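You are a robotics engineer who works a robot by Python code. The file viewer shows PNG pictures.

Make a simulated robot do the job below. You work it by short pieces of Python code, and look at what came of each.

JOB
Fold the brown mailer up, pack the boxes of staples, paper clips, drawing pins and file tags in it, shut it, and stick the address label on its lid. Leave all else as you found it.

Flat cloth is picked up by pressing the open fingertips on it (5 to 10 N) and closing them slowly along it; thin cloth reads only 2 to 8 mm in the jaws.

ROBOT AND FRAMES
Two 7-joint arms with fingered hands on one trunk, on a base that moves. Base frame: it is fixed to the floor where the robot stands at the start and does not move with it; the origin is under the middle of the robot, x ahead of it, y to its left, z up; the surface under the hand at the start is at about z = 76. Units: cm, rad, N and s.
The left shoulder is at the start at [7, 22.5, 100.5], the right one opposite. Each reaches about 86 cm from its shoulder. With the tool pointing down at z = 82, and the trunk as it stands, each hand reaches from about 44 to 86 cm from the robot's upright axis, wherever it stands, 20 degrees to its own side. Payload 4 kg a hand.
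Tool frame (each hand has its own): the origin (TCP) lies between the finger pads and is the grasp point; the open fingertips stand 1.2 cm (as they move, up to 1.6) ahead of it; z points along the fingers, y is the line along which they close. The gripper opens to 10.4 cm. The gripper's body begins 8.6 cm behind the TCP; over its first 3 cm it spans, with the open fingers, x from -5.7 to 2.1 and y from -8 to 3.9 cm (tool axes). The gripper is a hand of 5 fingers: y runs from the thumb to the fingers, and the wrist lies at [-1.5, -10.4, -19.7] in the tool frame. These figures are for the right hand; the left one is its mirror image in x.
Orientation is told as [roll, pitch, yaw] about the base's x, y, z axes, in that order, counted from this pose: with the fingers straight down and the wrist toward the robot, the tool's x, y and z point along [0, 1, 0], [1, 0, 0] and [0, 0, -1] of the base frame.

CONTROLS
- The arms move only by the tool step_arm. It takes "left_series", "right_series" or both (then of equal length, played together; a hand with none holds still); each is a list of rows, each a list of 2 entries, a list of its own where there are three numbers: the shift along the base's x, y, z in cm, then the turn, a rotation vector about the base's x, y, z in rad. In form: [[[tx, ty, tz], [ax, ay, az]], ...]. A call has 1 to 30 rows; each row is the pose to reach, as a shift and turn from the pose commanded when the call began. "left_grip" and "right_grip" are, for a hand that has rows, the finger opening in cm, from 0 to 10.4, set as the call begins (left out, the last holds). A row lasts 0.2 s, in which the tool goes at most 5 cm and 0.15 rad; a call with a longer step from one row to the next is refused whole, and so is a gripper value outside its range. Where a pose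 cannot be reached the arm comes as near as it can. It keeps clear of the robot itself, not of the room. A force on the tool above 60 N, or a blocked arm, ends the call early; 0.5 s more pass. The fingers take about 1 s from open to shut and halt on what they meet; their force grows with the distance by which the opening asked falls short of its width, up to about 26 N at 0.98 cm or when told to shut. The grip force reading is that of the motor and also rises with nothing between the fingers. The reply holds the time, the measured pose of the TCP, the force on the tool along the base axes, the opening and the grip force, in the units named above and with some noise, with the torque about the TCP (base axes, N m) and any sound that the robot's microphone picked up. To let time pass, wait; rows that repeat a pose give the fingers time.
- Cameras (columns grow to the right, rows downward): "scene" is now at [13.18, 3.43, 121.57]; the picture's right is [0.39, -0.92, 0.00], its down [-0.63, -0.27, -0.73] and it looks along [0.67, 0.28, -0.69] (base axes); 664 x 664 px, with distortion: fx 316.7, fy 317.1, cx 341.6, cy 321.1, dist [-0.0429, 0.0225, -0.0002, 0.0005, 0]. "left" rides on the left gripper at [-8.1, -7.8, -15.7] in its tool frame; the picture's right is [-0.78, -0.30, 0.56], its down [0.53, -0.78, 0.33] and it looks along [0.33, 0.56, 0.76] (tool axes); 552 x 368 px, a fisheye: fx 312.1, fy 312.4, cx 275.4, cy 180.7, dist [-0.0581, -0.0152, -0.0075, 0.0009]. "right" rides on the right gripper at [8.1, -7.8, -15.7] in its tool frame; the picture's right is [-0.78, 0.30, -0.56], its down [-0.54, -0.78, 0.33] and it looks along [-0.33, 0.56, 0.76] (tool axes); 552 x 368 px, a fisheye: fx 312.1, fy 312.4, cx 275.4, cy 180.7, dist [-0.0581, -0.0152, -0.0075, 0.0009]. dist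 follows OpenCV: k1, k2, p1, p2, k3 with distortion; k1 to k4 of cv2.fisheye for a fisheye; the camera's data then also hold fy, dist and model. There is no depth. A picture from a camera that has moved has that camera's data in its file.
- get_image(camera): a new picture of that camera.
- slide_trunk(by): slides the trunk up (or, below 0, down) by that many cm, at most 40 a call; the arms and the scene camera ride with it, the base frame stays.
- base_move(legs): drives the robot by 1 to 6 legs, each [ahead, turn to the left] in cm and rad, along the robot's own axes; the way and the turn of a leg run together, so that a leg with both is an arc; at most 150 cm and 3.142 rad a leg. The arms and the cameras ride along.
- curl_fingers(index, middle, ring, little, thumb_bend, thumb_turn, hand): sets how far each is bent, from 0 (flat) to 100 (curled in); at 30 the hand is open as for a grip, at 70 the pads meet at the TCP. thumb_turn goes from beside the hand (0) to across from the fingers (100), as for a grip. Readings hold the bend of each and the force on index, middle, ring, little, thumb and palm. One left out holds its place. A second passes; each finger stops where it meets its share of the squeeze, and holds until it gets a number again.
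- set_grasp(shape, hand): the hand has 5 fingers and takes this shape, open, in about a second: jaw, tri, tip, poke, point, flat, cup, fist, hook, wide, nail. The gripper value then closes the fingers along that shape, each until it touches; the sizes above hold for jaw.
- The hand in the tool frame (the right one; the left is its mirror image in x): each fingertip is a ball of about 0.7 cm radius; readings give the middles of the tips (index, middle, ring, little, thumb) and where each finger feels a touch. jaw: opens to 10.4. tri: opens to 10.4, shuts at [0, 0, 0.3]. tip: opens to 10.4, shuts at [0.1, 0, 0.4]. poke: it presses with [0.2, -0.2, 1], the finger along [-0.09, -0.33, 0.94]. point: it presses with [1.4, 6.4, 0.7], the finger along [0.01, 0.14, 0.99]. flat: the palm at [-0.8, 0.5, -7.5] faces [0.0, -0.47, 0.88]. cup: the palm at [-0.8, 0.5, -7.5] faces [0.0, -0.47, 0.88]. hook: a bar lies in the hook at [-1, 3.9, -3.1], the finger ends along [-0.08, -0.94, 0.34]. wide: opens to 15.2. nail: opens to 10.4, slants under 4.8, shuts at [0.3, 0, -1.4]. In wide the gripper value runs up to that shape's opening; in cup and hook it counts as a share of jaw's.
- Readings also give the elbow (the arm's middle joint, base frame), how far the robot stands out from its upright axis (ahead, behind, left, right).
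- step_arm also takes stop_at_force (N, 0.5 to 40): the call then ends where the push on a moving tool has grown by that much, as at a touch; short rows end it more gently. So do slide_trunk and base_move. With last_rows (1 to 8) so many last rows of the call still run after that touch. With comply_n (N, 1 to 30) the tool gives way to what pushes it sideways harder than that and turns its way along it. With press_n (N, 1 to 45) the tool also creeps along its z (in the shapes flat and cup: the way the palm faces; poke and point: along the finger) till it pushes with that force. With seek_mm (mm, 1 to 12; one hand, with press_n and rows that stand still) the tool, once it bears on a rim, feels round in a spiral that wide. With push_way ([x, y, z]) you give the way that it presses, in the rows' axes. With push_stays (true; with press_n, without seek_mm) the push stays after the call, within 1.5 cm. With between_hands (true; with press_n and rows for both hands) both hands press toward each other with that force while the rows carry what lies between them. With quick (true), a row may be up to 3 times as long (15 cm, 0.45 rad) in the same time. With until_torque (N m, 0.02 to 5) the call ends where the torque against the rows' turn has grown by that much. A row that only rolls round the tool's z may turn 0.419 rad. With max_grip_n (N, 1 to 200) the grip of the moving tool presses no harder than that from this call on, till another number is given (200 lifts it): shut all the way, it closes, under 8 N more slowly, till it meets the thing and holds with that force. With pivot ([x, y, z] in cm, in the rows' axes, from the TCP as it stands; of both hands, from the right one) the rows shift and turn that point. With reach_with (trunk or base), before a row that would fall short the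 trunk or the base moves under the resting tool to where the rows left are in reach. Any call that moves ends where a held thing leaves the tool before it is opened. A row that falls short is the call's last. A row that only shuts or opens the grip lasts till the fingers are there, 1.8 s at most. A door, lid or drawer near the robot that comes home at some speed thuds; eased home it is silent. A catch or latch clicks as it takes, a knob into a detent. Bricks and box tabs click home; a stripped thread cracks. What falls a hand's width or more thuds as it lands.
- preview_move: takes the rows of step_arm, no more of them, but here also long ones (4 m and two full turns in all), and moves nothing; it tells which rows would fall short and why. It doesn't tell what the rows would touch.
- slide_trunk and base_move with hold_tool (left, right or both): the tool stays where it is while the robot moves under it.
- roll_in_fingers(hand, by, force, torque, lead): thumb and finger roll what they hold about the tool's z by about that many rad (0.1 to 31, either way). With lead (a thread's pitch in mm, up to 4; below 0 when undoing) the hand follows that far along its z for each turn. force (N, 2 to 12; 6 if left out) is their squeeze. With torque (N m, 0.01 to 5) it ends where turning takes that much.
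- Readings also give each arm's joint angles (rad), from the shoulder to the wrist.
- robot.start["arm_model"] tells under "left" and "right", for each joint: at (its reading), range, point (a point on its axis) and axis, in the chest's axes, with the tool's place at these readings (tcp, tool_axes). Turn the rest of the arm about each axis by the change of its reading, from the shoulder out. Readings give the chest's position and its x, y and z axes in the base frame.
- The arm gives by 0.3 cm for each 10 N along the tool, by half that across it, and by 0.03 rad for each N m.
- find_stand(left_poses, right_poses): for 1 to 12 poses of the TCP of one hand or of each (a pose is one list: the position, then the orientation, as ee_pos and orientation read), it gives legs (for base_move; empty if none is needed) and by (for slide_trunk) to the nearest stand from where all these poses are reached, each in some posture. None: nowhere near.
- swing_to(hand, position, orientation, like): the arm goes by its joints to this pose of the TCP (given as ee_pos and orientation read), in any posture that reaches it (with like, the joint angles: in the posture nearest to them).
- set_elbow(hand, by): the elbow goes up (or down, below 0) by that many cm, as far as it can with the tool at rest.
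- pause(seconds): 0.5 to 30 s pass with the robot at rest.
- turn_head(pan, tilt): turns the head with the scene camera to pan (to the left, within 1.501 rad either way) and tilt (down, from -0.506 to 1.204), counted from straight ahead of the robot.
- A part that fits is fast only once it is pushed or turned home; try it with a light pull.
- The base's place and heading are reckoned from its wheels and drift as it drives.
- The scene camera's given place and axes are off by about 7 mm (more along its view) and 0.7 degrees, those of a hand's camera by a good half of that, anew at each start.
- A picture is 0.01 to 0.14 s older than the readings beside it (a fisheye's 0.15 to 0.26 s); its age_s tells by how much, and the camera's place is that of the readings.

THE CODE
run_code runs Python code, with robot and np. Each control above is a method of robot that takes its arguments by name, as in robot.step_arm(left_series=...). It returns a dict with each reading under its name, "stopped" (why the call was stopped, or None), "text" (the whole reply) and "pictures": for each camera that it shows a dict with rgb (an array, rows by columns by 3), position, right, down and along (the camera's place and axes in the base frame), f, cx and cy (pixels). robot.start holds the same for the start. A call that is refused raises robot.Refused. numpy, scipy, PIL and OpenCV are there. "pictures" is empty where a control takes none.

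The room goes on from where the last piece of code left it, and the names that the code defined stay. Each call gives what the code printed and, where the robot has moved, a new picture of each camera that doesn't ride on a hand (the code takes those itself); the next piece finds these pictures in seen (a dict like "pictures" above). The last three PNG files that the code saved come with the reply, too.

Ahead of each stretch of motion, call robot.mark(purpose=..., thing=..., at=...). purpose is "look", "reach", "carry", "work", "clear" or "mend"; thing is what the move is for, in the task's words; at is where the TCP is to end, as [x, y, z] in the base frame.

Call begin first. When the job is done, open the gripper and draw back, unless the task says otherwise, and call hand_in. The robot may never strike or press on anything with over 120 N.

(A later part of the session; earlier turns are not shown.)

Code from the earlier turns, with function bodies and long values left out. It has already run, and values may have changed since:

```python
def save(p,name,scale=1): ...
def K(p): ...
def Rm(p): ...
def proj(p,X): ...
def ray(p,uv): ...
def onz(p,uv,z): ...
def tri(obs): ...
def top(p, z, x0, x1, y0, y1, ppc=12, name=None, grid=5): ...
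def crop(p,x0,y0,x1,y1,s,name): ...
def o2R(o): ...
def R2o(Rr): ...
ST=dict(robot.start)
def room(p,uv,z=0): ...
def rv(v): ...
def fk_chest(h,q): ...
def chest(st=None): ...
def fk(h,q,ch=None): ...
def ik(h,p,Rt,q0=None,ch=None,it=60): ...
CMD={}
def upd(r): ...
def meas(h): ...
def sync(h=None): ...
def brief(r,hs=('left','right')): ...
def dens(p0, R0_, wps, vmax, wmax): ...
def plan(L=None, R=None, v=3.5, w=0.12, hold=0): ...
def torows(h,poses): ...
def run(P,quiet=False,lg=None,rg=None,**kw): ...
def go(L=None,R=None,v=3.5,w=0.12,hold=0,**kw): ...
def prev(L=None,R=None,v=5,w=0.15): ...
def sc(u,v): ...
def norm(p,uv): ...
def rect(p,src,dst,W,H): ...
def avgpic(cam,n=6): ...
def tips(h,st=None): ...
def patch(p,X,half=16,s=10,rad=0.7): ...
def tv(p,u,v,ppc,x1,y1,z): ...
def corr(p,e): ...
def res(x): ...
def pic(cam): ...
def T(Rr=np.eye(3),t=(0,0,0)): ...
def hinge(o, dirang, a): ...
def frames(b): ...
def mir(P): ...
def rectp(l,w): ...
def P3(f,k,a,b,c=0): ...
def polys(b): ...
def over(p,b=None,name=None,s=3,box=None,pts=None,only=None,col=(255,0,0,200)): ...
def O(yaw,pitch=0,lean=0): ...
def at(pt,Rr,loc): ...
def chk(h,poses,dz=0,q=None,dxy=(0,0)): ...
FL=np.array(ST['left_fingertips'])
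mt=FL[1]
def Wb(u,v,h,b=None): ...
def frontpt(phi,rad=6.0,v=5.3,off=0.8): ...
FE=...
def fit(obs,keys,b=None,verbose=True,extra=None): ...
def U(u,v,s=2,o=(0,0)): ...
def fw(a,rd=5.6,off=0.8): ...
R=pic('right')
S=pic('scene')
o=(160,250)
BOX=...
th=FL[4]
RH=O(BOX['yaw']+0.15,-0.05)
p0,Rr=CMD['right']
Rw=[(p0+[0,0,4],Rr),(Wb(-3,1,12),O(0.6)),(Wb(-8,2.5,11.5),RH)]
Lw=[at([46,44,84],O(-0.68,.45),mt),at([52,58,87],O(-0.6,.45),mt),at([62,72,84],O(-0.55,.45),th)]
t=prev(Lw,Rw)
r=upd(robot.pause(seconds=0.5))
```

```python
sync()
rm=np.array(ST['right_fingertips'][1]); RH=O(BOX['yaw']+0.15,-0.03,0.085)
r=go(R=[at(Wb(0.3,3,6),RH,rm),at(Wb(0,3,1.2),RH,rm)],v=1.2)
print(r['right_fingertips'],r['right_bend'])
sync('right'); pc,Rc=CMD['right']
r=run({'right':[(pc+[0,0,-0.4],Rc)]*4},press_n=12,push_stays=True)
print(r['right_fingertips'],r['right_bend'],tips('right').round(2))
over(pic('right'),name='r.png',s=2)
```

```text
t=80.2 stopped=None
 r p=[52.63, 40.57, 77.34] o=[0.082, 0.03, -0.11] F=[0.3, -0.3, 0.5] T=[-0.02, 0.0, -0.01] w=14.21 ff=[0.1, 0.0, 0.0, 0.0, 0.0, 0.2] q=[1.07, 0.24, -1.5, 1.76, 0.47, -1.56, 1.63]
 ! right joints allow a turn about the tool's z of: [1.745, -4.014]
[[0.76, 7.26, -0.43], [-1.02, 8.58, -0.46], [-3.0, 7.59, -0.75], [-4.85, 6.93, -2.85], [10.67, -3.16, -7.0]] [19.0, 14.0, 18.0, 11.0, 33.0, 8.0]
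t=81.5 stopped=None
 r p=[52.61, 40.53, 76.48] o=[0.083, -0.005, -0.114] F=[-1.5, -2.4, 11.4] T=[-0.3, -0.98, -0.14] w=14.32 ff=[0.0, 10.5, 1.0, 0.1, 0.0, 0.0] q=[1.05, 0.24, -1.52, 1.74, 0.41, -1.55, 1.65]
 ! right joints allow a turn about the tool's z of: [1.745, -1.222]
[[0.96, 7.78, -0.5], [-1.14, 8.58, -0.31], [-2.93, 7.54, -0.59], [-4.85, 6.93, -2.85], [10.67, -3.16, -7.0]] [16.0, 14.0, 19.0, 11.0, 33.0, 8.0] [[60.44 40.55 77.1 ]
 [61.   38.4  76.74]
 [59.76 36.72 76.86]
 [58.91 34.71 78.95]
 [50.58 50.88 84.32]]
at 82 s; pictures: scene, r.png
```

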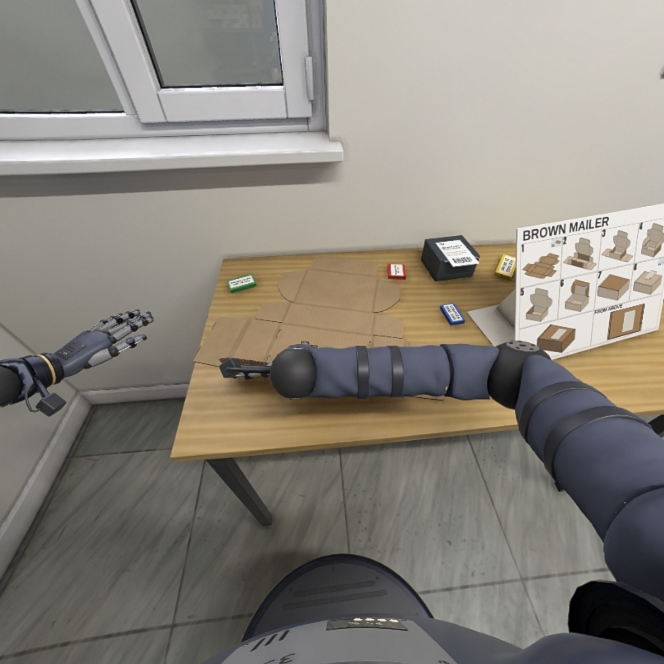

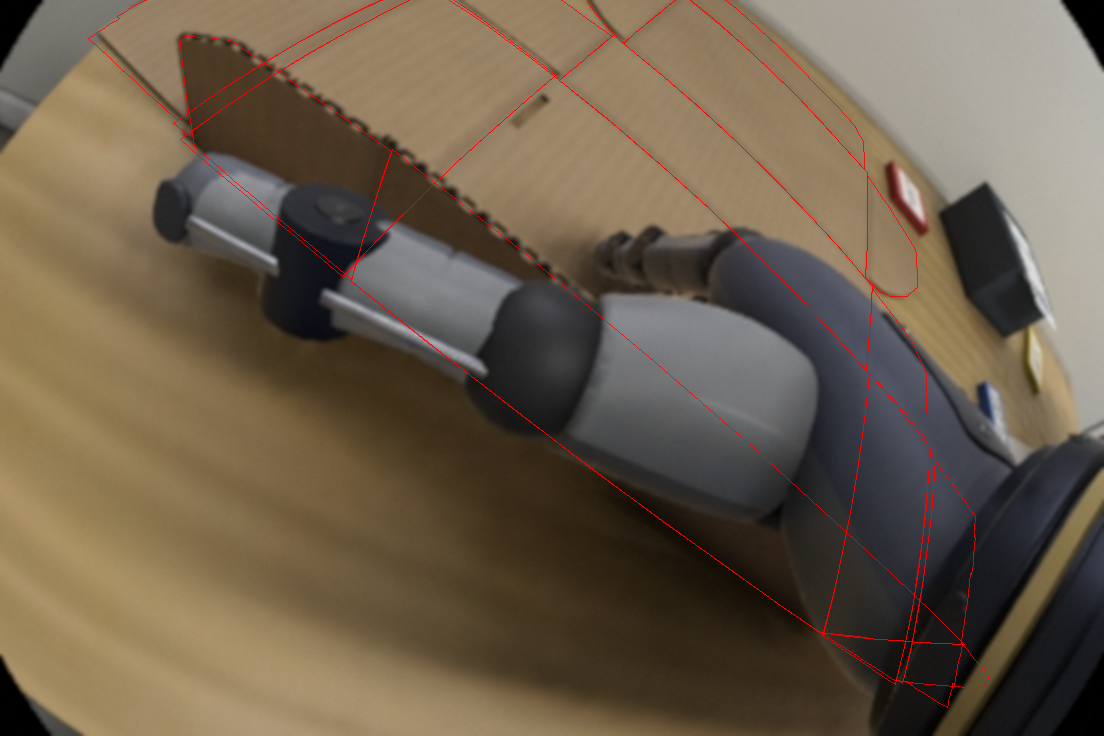

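```python
r=upd(robot.curl_fingers(hand='right',index=21,ring=21)); brief(r,['right']); print(r['right_fingertips'],r['right_bend'],tips('right').round(2))
```

```text
t=82.8 stopped=None
 r p=[52.78, 40.56, 76.48] o=[0.079, -0.01, -0.111] F=[0.6, -1.1, 11.3] T=[-0.44, -0.85, -0.03] w=14.22 ff=[0.1, 3.0, 8.6, 0.0, 0.0, 0.0] q=[1.06, 0.24, -1.52, 1.74, 0.41, -1.55, 1.65]
[[0.72, 7.26, -0.44], [-1.14, 8.58, -0.31], [-2.92, 7.33, -0.4], [-4.85, 6.93, -2.85], [10.67, -3.16, -7.0]] [21.0, 14.0, 20.0, 11.0, 33.0, 8.0] [[60.07 40.44 77.05]
 [61.18 38.46 76.78]
 [59.74 36.82 76.72]
 [59.08 34.77 79.01]
 [50.68 50.94 84.27]]
at 83 s; pictures: scene
```

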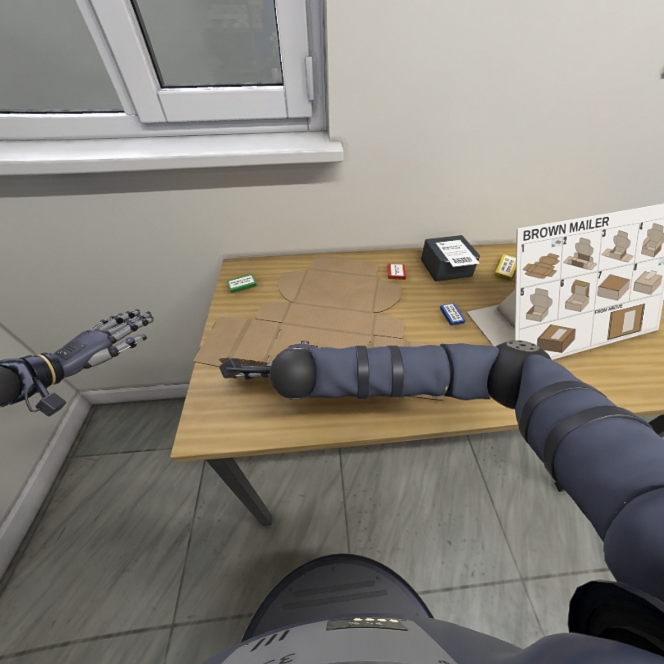

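```python
def T2(x,y,yaw): return T(rv([0,0,yaw]),[x,y,0])
def carry(h,b0,b1,n):
    p0,R0_=CMD[h]; out=[]
    for k in range(1,n+1):
        s=k/n; M=T2(*[b0[i]+(b1[i]-b0[i])*s for i in range(3)])@np.linalg.inv(T2(*b0))
        out.append(((M@np.r_[p0,1])[:3],M[:3,:3]@R0_))
    return out
sync('right')
b0=(BOX['x'],BOX['y'],BOX['yaw']); b1=(48.2,37.5,0.02)
Pp=carry('right',b0,b1,10)
t=prev(R=Pp)
if 'short' not in t:
    robot.mark(purpose='work',thing='drag the blank so its flaps overhang the table edge',at=list(Pp[-1][0]))
    r=run({'right':[CMD['right']]+Pp},press_n=12,push_stays=True)
    BOX.update(x=b1[0],y=b1[1],yaw=b1[2])
    R=pic('right');S=pic('scene');L=pic('left')
    over(R,name='r.png',s=2);over(S,name='s.png',s=4,box=(150,250,470,500));over(L,name='l.png',s=2)
```

```text
every row is in reach
right fingertips at the last pose, as now bent (base frame): [[46.4, 42.1, 76.1], [48.1, 40.6, 75.8], [47.1, 38.6, 75.8], [47.1, 36.4, 78.0], [35.0, 49.7, 83.8]]
t=85.5 stopped=None
 r p=[39.86, 40.35, 76.48] o=[0.075, -0.017, 0.162] F=[4.2, -1.3, 14.3] T=[-0.16, -1.14, -0.01] w=14.11 ff=[0.8, 5.2, 8.3, 0.0, 0.1, 0.1] q=[0.96, 0.31, -1.64, 2.14, 0.28, -1.65, 1.63]
 ! right joints allow a turn about the tool's z of: [0.524, -1.396]
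at 86 s; pictures: scene, r.png, s.png, l.png
```

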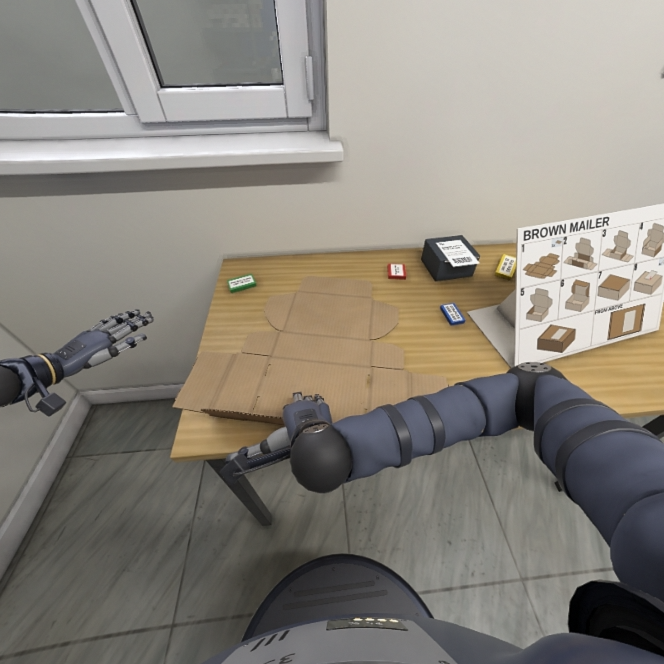

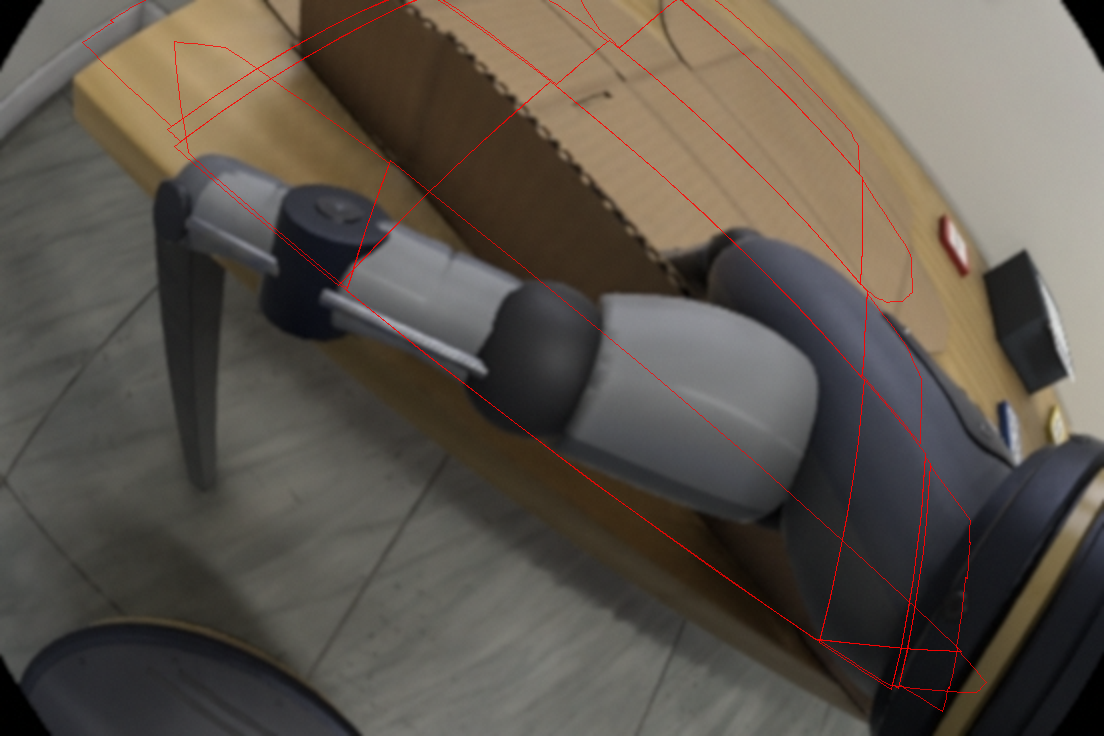

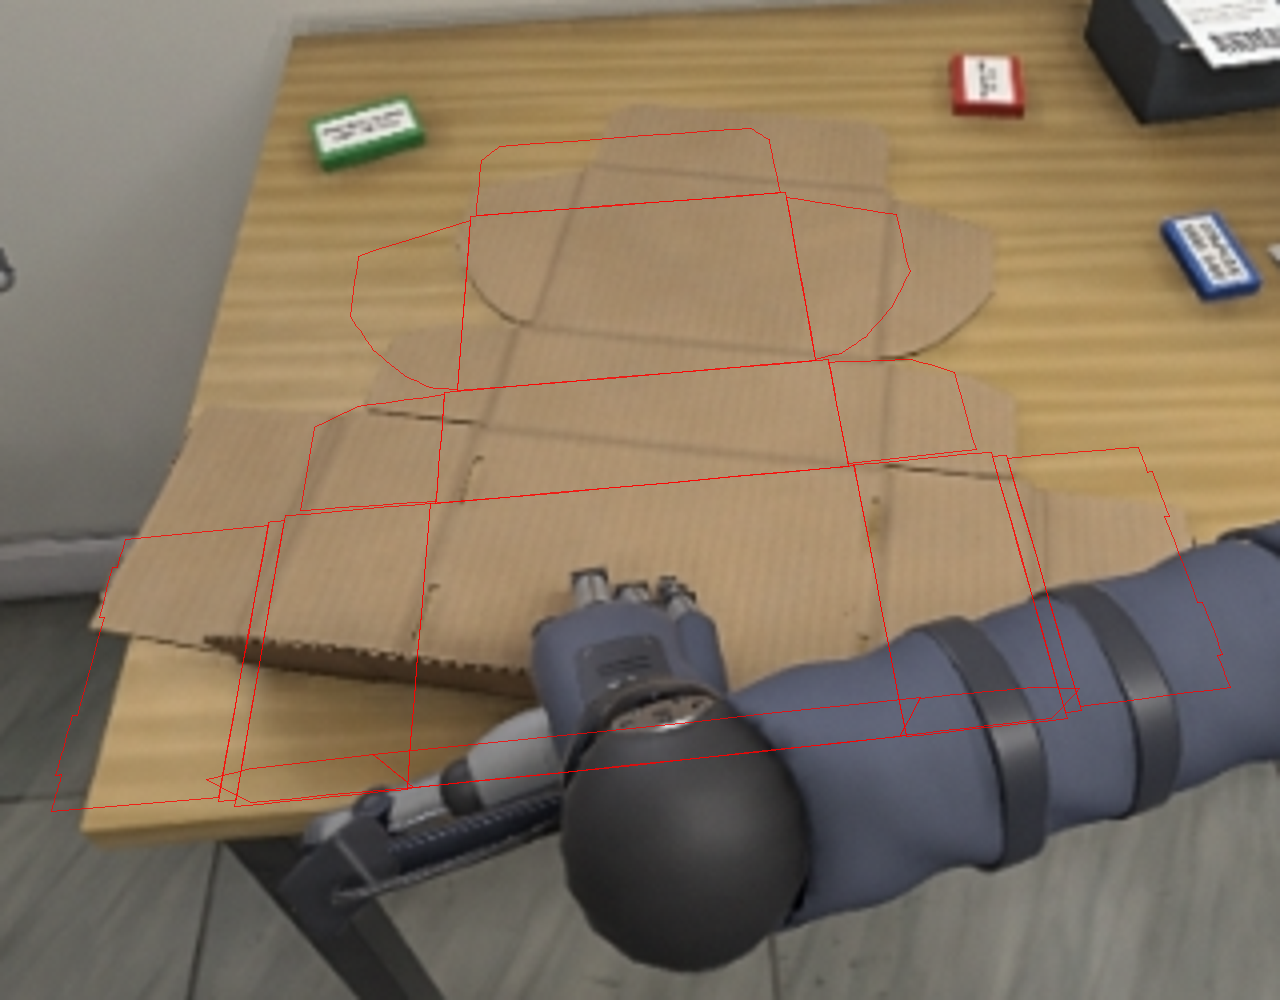

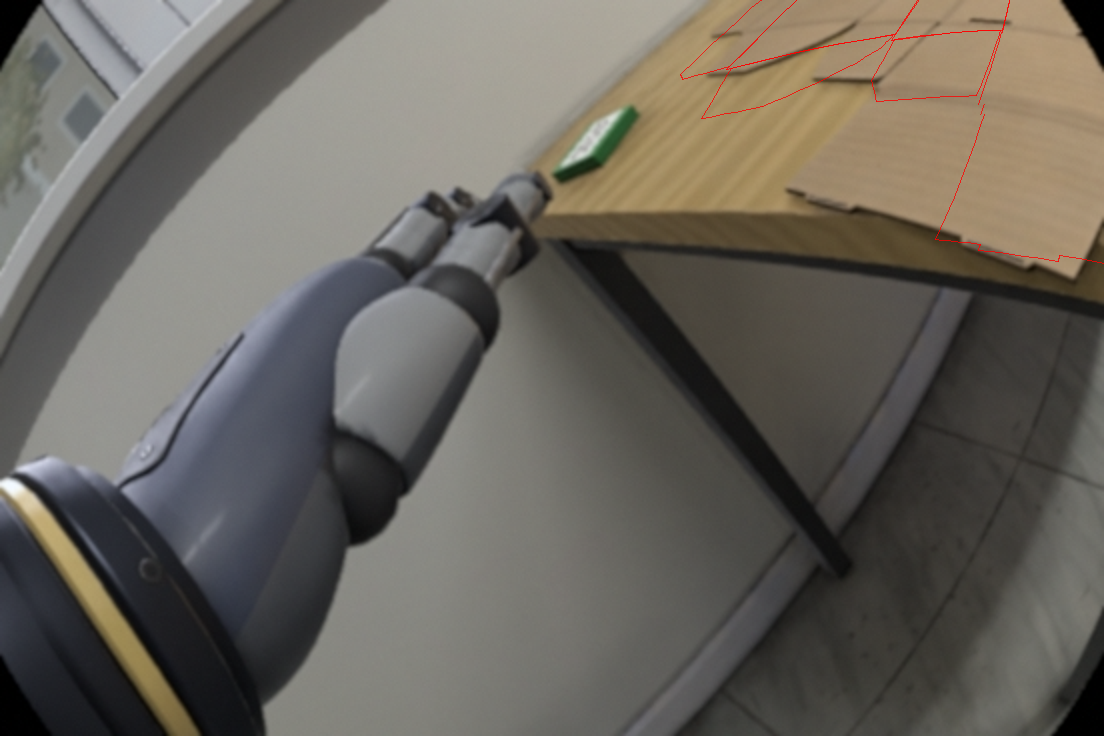

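```python
o=(150,250)
BOX.update(x=51.5,y=36.2,yaw=-0.24)
BOX=fit([(S,'ilf',U(91,627,4,o)),(S,'hl',U(528,324,4,o)),(S,'hr',U(878,357,4,o)),(S,'ll',U(586,168,4,o)),(S,'lr',U(886,189,4,o)),(S,'sLB',U(470,479,4,o)),(S,'sRB',U(875,517,4,o)),(L,'ilb',U(789,188)),(L,'ilf',U(1076,276)),(R,'Ftl',U(468,62))],['x','y','yaw','F'])
over(R,name='r.png',s=2);over(S,name='s.png',s=4,box=(150,250,470,500))
def inbox(X,k='base'): 
    X=np.atleast_2d(X); return (np.linalg.inv(frames(BOX)[k])@np.c_[X,np.ones(len(X))].T).T[:,:3].round(2)
print(inbox(tips('right')),tips('right').round(2))
```

```text
{'x': 50.961, 'y': 37.092, 'yaw': -0.204, 'F': 74.294} res [ 1.3  0.8  0.5  0.7  0.4  0.7  0.1  3.4  2.8 13.4]
[[ -5.34   4.14   0.54]
 [ -3.34   2.73   0.6 ]
 [ -3.87   0.82   0.53]
 [ -3.29  -1.31   2.78]
 [-18.22   9.22   7.9 ]] [[46.57 42.22 76.84]
 [48.24 40.44 76.9 ]
 [47.34 38.68 76.83]
 [47.47 36.48 79.08]
 [34.98 49.8  84.2 ]]
at 86 s; pictures: r.png, s.png
```

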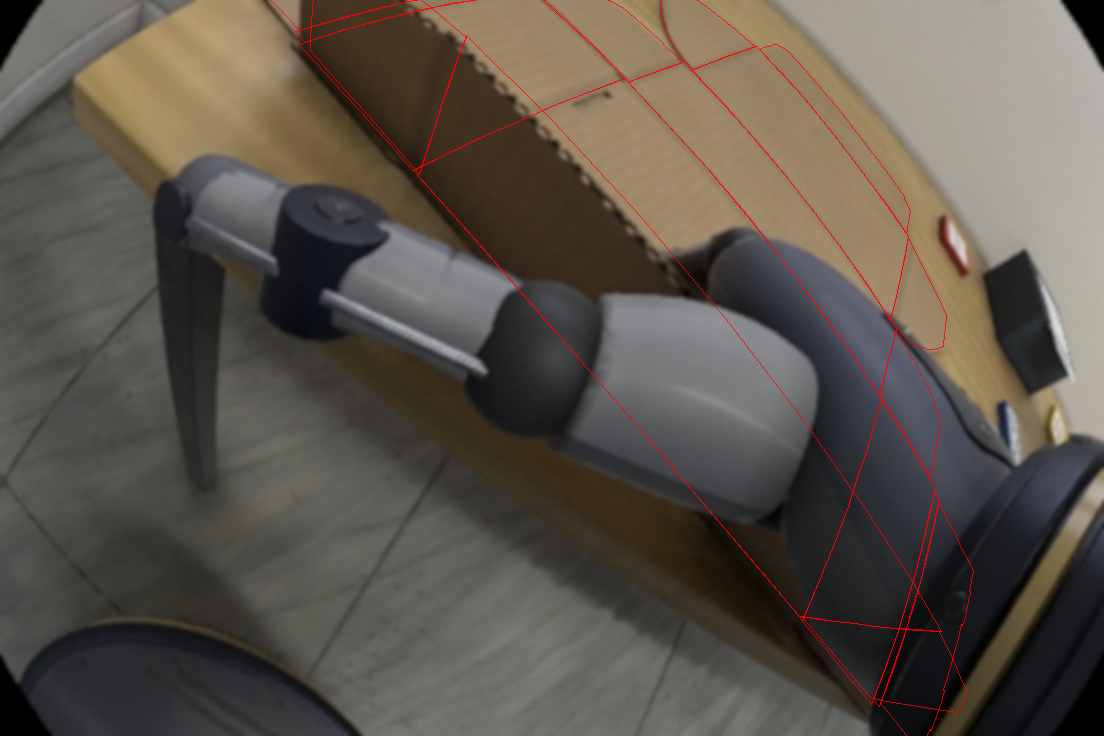

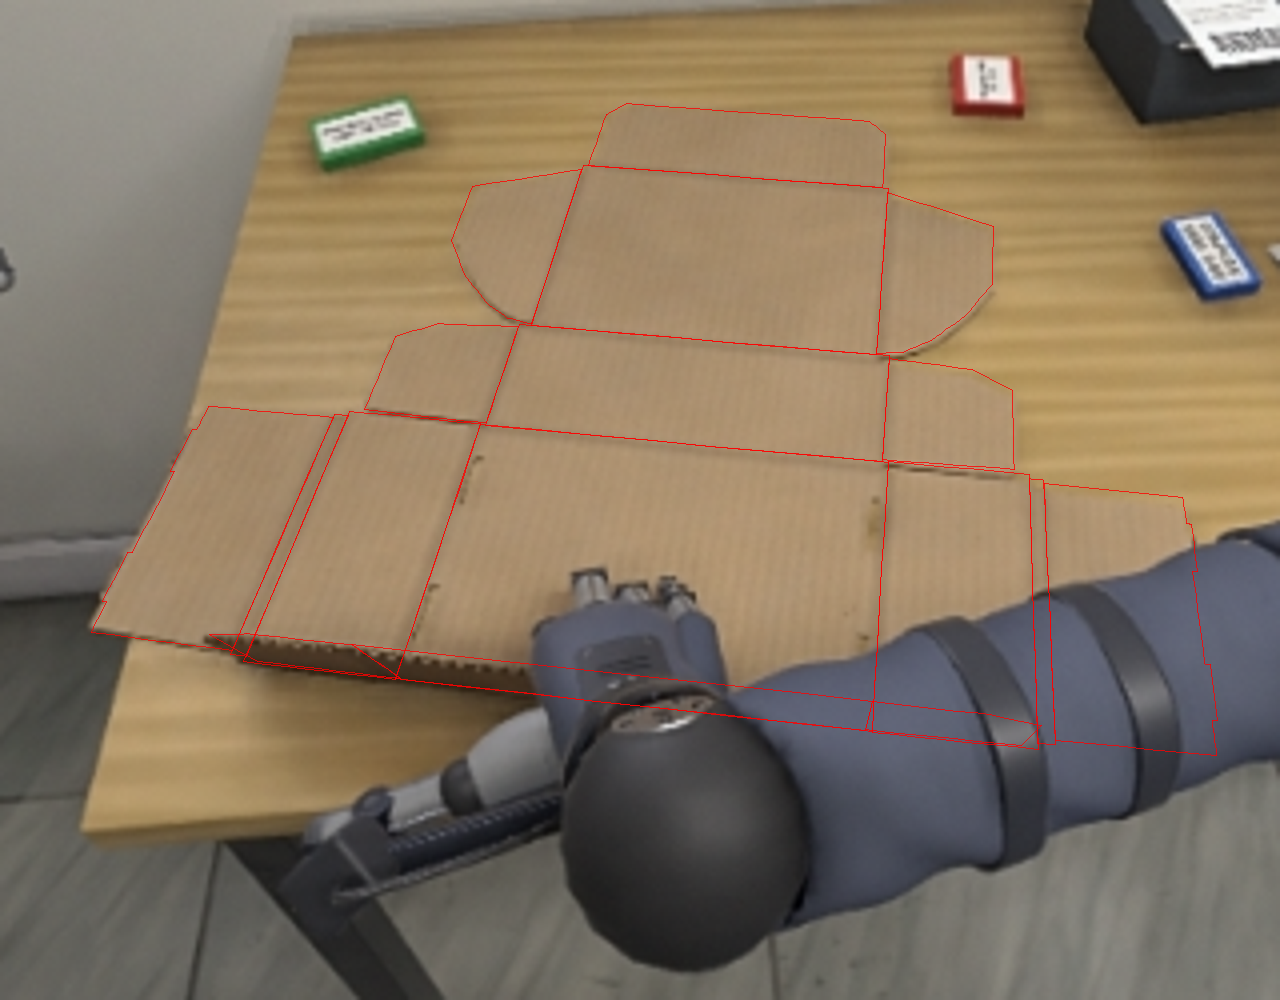

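```python
BOX['z']=76.2; BOX['F']=70
sync()
pv=np.array([47.7,39.4]); b0=(47.7,39.4,0); b1=(43.0,42.0,0.05)
Pp=carry('right',b0,b1,6)
RL=O(-0.8,0.05,0.0)
print(((FL-mt)@RL.T).round(2))
Lw=[at([62,63.5,80],RL,mt)]
t=prev(Lw,[Pp[-1]])
if 'short' not in t:
    r=run({'right':Pp},press_n=10,push_stays=True)
    robot.mark(purpose='reach',thing='rear edge of the left flap',at=list(Lw[-1][0]))
    go(L=Lw)
    BOX.update(x=BOX['x']-4.7,y=BOX['y']+2.6)
    R=pic('right');S=pic('scene');L=pic('left')
    over(S,name='s.png',s=4,box=(150,250,470,500));over(L,name='l.png',s=2)
```

```text
[[-2.25 -0.76  0.61]
 [ 0.    0.    0.  ]
 [ 1.03  2.15  0.44]
 [ 1.04  5.19  1.55]
 [-7.13  0.12  2.56]]
every row is in reach
left fingertips at the last pose, as now bent (base frame): [[59.7, 62.6, 80.5], [61.8, 63.6, 79.5], [63.0, 65.6, 80.4], [63.0, 68.6, 81.5], [54.9, 63.5, 82.5]]
right fingertips at the last pose, as now bent (base frame): [[41.4, 44.7, 75.8], [43.1, 43.1, 75.7], [42.2, 41.3, 75.7], [42.6, 39.0, 77.9], [29.7, 51.6, 83.7]]
t=87.2 stopped=None
 r p=[34.95, 42.82, 76.65] o=[0.08, 0.001, 0.217] F=[1.5, 2.0, 9.0] T=[-0.04, -0.79, 0.23] w=14.12 ff=[1.2, 2.0, 6.4, 0.0, 0.0, 0.0] q=[0.91, 0.22, -1.68, 2.18, 0.24, -1.74, 1.65]
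 ! right joints allow a turn about the tool's z of: [0.349, -1.396]
t=88.5 stopped=None
 l p=[54.09, 70.25, 77.37] o=[0.003, -0.056, -0.8] F=[-0.5, 0.3, 0.0] T=[0.03, 0.01, -0.04] w=9.6 ff=[0.0, 0.0, 0.1, 0.1, 0.1, 0.1] q=[1.92, 1.09, -2.58, 1.65, -0.54, 0.32, 1.97]
 ! left joints allow a turn about the tool's z of: [5.76, 0.0]
at 88 s; pictures: scene, s.png, l.png
```

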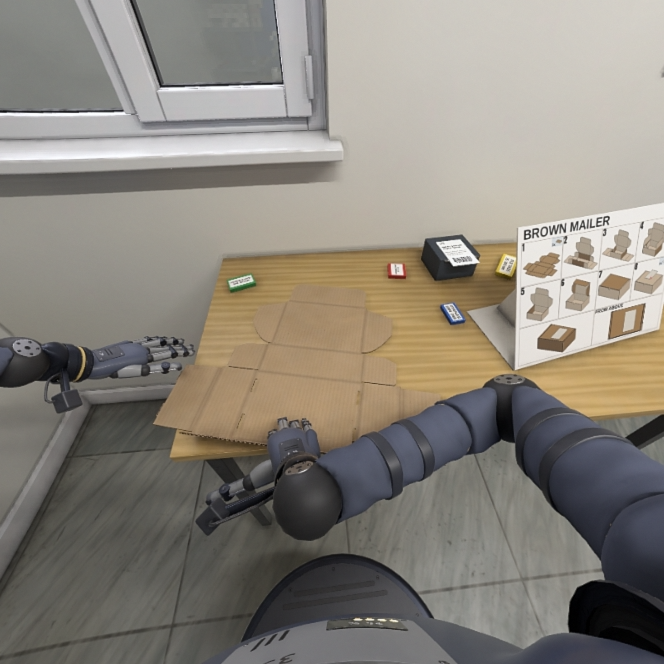

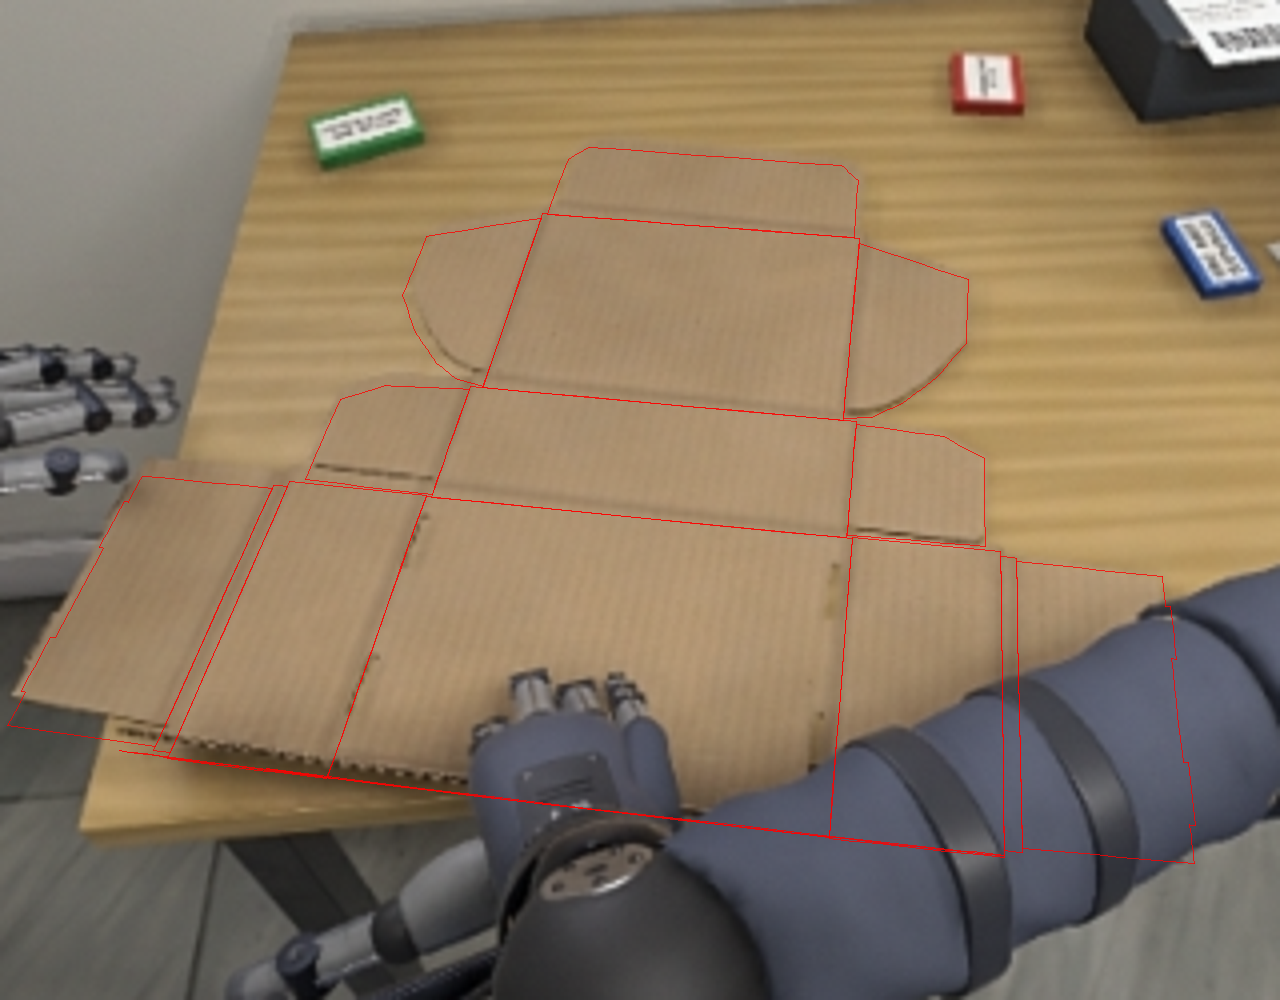

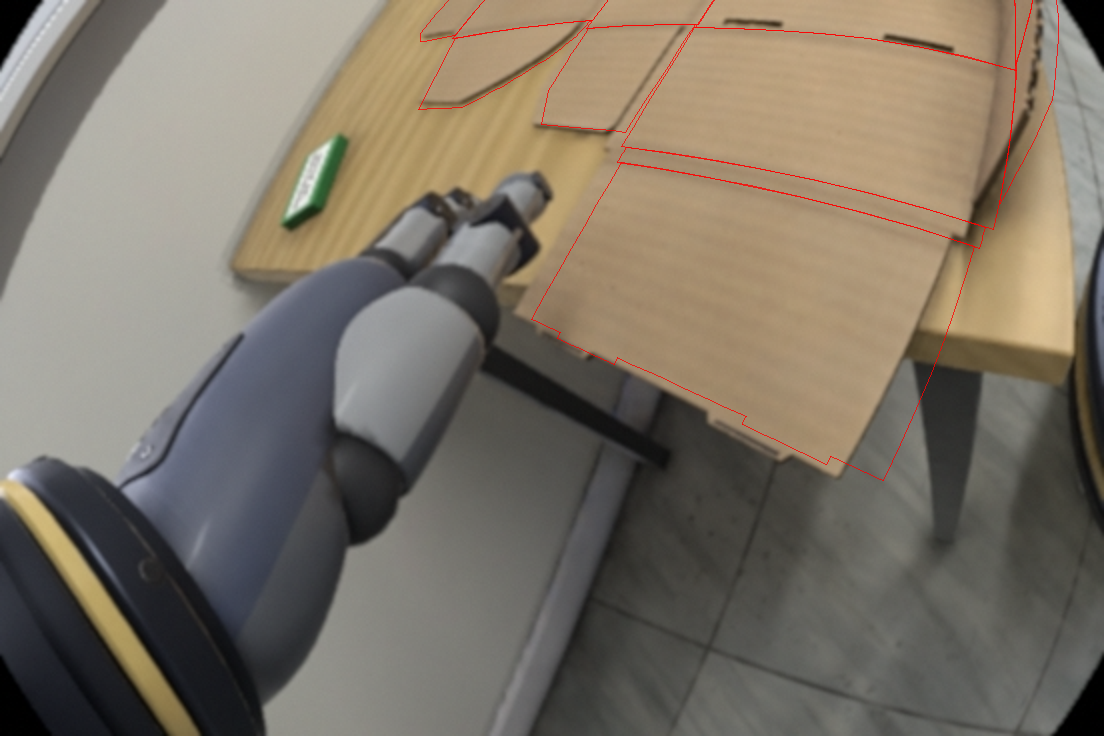

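```python
BOX=fit([(S,'ilf',U(13,694,4,o)),(S,'hl',U(486,373,4,o)),(S,'hr',U(846,412,4,o)),(S,'sRB',U(833,590,4,o)),(S,'sLB',U(413,540,4,o)),(L,'ilb',U(514,313)),(L,'ilf',U(839,477)),(L,'sLF',U(918,43)),(L,'sLB',U(753,22))],['x','y','yaw'])
sync(); tr=tips('right'); pv=(tr[2]*0.75+tr[1]*0.25); print(pv,inbox(pv))
RL=O(-0.8,0.05,-0.08); print(((FL-mt)@RL.T).round(2))
s0=Wb(8.6,25.5,0); s0[2]=76.75
def rotp(X,a): return pv+rv([0,0,a])@(X-pv)
Lw=[at(s0+[0,0,1.2],RL,mt),at(s0,RL,mt)]
A=0.42-BOX['yaw']+0.03
arc=[]
for a in np.linspace(0,A,11)[1:]:
    X=rotp(s0,a); X[2]=76.75 if X[1]<64.7 else 76.55; arc.append(at(X,RL,mt))
Pp=carry('right',(pv[0],pv[1],0),(pv[0],pv[1],0.4),10)
t=prev(L=Lw+arc); t2=prev(R=Pp)
if 'short' not in t+t2:
    go(L=Lw,v=1.5)
    robot.mark(purpose='work',thing='swing the blank so the lid flap overhangs',at=list(arc[-1][0]))
    r=run({'left':arc,'right':Pp})
    c=rotp(np.array([BOX['x'],BOX['y'],76]),A-0.03); BOX.update(x=c[0],y=c[1],yaw=0.42)
    R=pic('right');S=pic('scene');L=pic('left'); o=(130,250)
    over(S,name='s.png',s=4,box=(130,250,450,520));over(L,name='l.png',s=2);over(R,name='r.png',s=2)
```

```text
{'x': 46.844, 'y': 39.82, 'yaw': -0.226} res [1.8 1.1 1.  0.9 1.1 1.  0.6 1.  1.8]
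[42.81016869 41.76194725 76.84833681] [[-4.37  0.99  0.65]]
[[-2.21 -0.71  0.78]
 [ 0.    0.    0.  ]
 [ 1.06  2.17  0.26]
 [ 1.14  5.26  1.2 ]
 [-6.97  0.3   2.95]]
every row is in reach
left fingertips at the last pose, as now bent (base frame): [[41.5, 68.6, 77.4], [43.5, 69.6, 76.2], [44.8, 71.7, 76.9], [44.8, 74.7, 77.8], [36.8, 69.7, 79.6]]
every row is in reach
right fingertips at the last pose, as now bent (base frame): [[40.6, 44.0, 76.3], [42.8, 43.4, 76.1], [42.6, 41.2, 76.1], [43.7, 39.2, 78.3], [26.9, 45.8, 84.0]]
t=90.3 stopped=None
 l p=[52.8, 69.43, 74.58] o=[-0.083, -0.054, -0.799] F=[-0.7, -0.1, 0.1] T=[0.02, 0.02, 0.01] w=9.6 ff=[0.0, 0.0, 0.0, 0.1, 0.0, 0.0] q=[1.71, 1.12, -2.39, 1.59, -0.57, 0.38, 1.98]
 ! left joints allow a turn about the tool's z of: [5.585, -0.175]
t=93.0 stopped=None
 l p=[35.61, 76.04, 74.3] o=[-0.083, -0.054, -0.797] F=[0.7, 0.3, 0.0] T=[-0.01, 0.03, 0.04] w=9.6 ff=[0.0, 0.0, 0.0, 0.0, 0.0, 0.0] q=[1.57, 1.72, -2.23, 1.92, -0.96, 0.53, 1.96]
 r p=[34.91, 39.75, 76.64] o=[0.078, -0.003, 0.625] F=[-1.6, 2.5, 9.1] T=[0.14, -0.65, 0.23] w=14.21 ff=[0.3, 0.9, 6.9, 0.1, 0.1, 0.0] q=[1.01, 0.46, -1.72, 2.27, 0.34, -1.34, 1.33]
 ! left joints allow a turn about the tool's z of: [5.585, -0.175]
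 ! right joints allow a turn about the tool's z of: [1.571, -1.047]
at 93 s; pictures: scene, s.png, l.png, r.png
```

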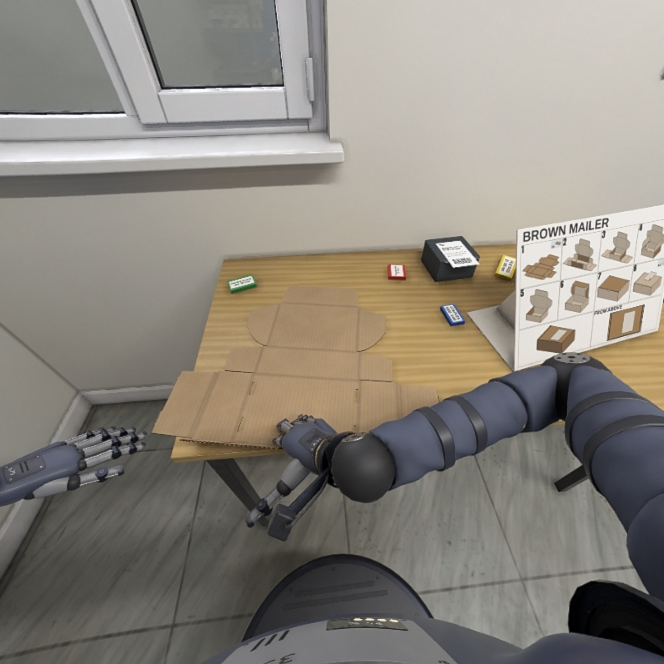

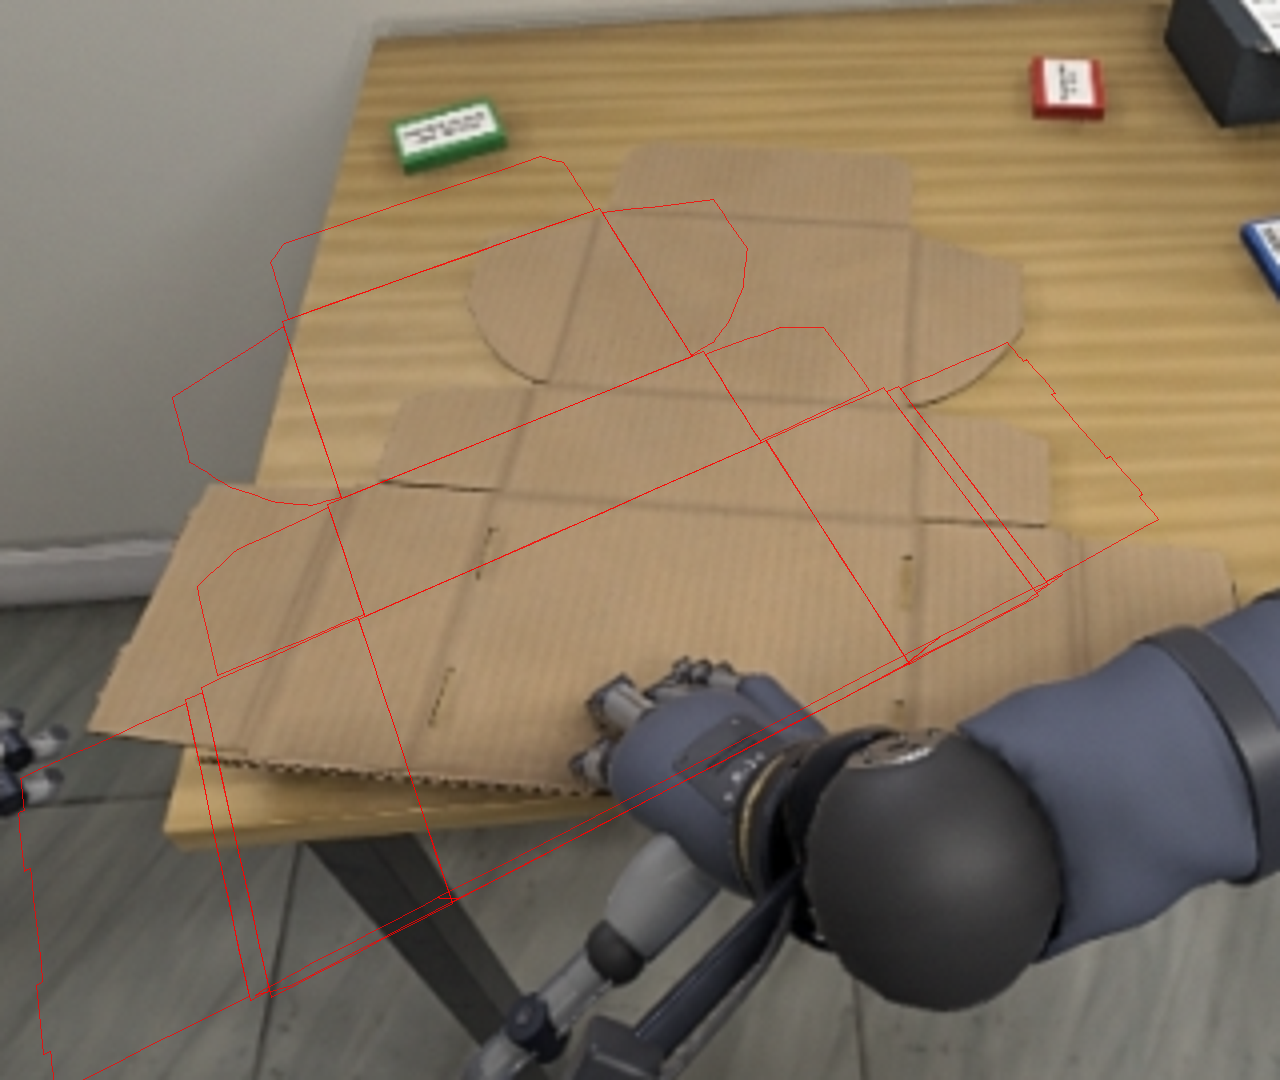

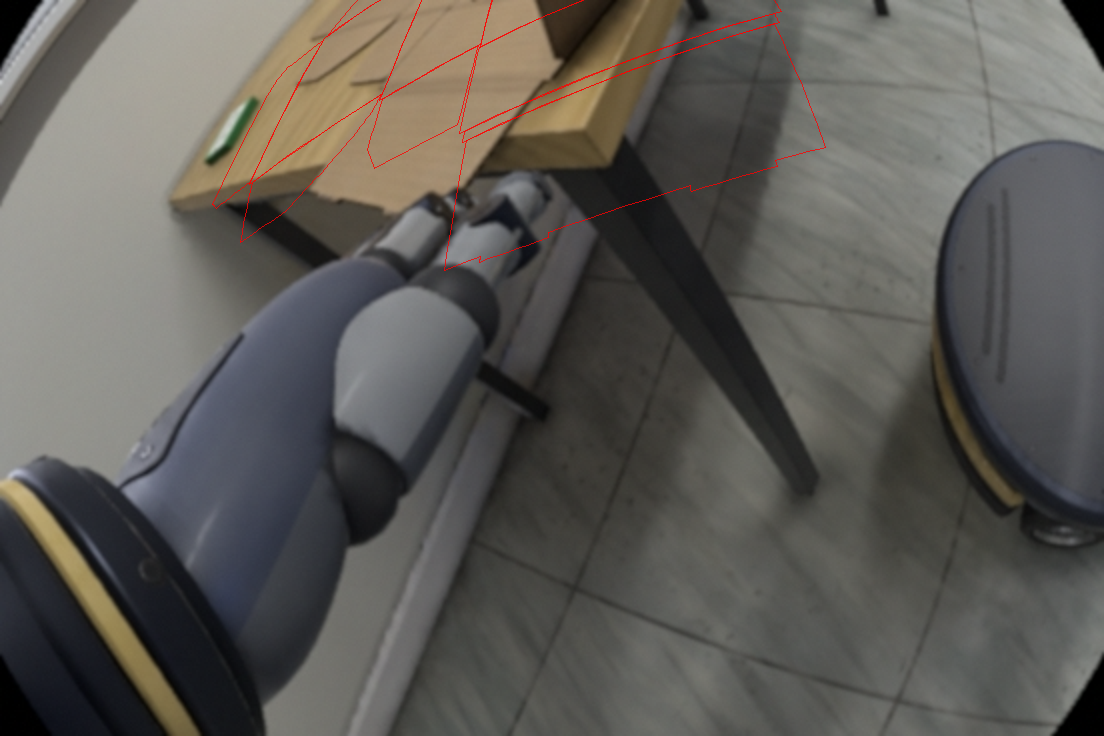

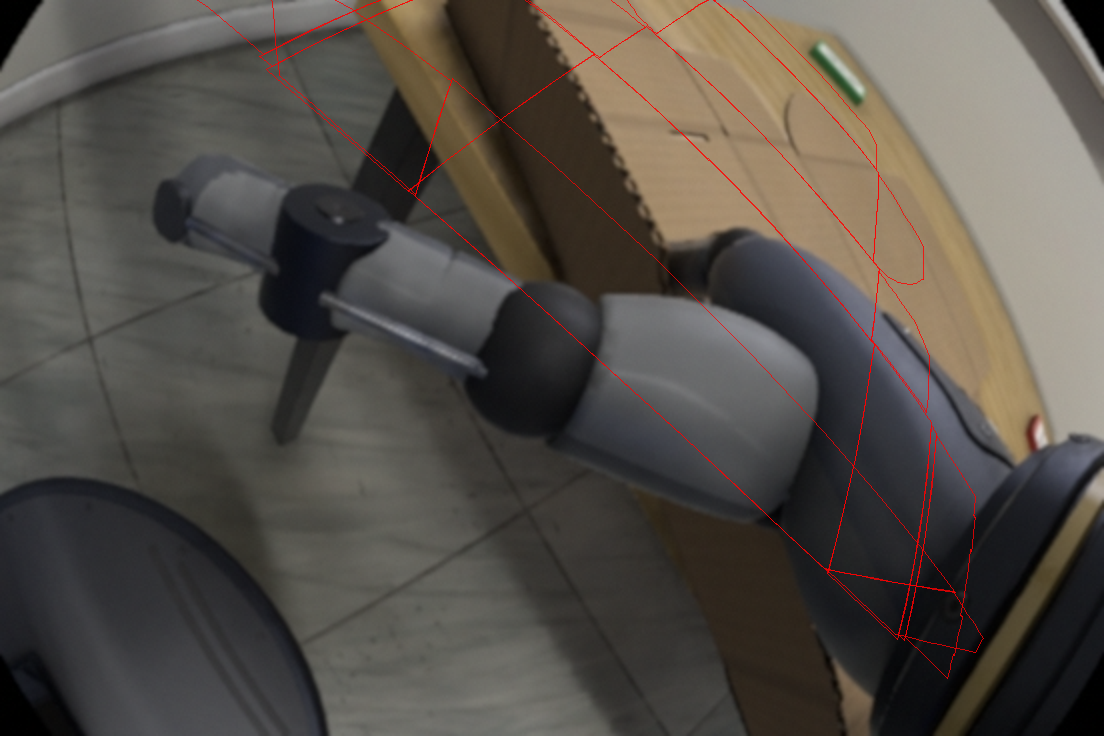

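```python
o=(130,250); BOX.update(x=46.8,y=40,yaw=-0.16,F=62)
BOX=fit([(S,'ilf',U(89,729,4,o)),(S,'ilb',U(207,486,4,o)),(S,'hl',U(546,382,4,o)),(S,'hr',U(906,406,4,o)),(S,'sRB',U(905,582,4,o)),(S,'sLB',U(485,552,4,o)),(S,'sLF',U(440,696,4,o)),(S,'lr',U(909,228,4,o)),(L,'ilb',U(310,193))],['x','y','yaw'])
fr=frames(BOX); cn=P3(fr,*FE['ilb']); print('corner',cn,tri([(S,U(207,486,4,o)),(L,U(310,193))]))
sync(); tr=tips('right'); pv=(tr[2]*0.85+tr[1]*0.15); print(pv,inbox(pv))
RL=O(-1.15,0.42,-0.7); print(((FL-mt)@RL.T).round(2))
```

```text
{'x': 47.197, 'y': 40.136, 'yaw': -0.163} res [1.3 0.8 0.7 0.7 0.6 0.3 0.5 0.7 1.4]
corner [58.74966703 66.0567911  76.2       ] (array([58.58761461, 66.1150262 , 76.08030921]), [np.float64(0.045165895642663066), np.float64(0.045165895642678255)])
[42.54404827 41.84190152 76.85196543] [[-4.87  0.93  0.65]]
[[-1.79  1.03  1.32]
 [ 0.    0.    0.  ]
 [ 1.73  1.09 -1.31]
 [ 3.21  3.68 -2.57]
 [-4.59  5.27  2.92]]
at 93 s; pictures: none, as the robot has not moved
```

```python
RL=O(-1.15,0.42,-0.6); rg_=FL[2]; print(((FL-rg_)@RL.T).round(2))
def Wy(u,v,yaw,z):
    c=pv+rv([0,0,yaw-BOX['yaw']])@(np.array([BOX['x'],BOX['y'],0])-pv); X=c+rv([0,0,yaw])@np.array([u,v,0.]); X[2]=z; return X
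y0=BOX['yaw']; s0=Wy(10.2,26.7,y0,75.85); print(s0)
tl=tips('left')[2]
Lw=[at(tl+[1,0.5,4.0],O(-0.85,0.15,-0.15),rg_),at([59,66,81.5],O(-1.1,0.38,-0.52),rg_),at(s0+[1.0,0.1,2.0],RL,rg_),at(s0+[0.6,0,0],RL,rg_)]
arc=[]
for k,yw in enumerate(np.linspace(y0,0.42,11)):
    s=k/10; X=Wy(8.9-1.0*s,26.4-2.0*min(1,2*s),yw,75.85); X[1]=max(X[1],64.45); arc.append(at(X,RL,rg_))
t=prev(L=Lw+arc)
if 'short' not in t:
    robot.mark(purpose='mend',thing='catch the rear corner of the left flap',at=list(Lw[-1][0]))
    go(L=Lw,v=3); print(tips('left').round(2))
    robot.mark(purpose='work',thing='swing the blank so the lid flap overhangs',at=list(arc[-1][0]))
    r=run({'left':arc[:5]})
    b=dict(BOX); yw=np.linspace(y0,0.42,11)[4]; c=Wy(0,0,yw,0); b.update(x=c[0],y=c[1],yaw=yw)
    S=pic('scene');L=pic('left')
    over(S,b,name='s.png',s=4,box=(130,250,450,520));over(L,b,name='l.png',s=2)
```

```text
[[-3.71 -0.3   2.32]
 [-1.78 -1.21  1.12]
 [ 0.    0.    0.  ]
 [ 1.47  2.69 -1.04]
 [-6.82  3.76  3.82]]
[61.58851842 64.83064967 75.85      ]
left hand would fall short: row 7, 8, 9, 10, 11 (row 7: the arm is stretched; short by 2.5 cm and 0.052 rad; another posture of the arm reaches the last pose; with reach_with the robot looks for a place from which the rows are in reach)
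left fingertips at the last pose, as now bent (base frame): [[40.8, 68.2, 78.2], [42.9, 67.3, 77.0], [44.6, 68.6, 75.8], [46.1, 71.2, 74.8], [37.8, 72.2, 79.7]]
at 93 s; pictures: scene
```

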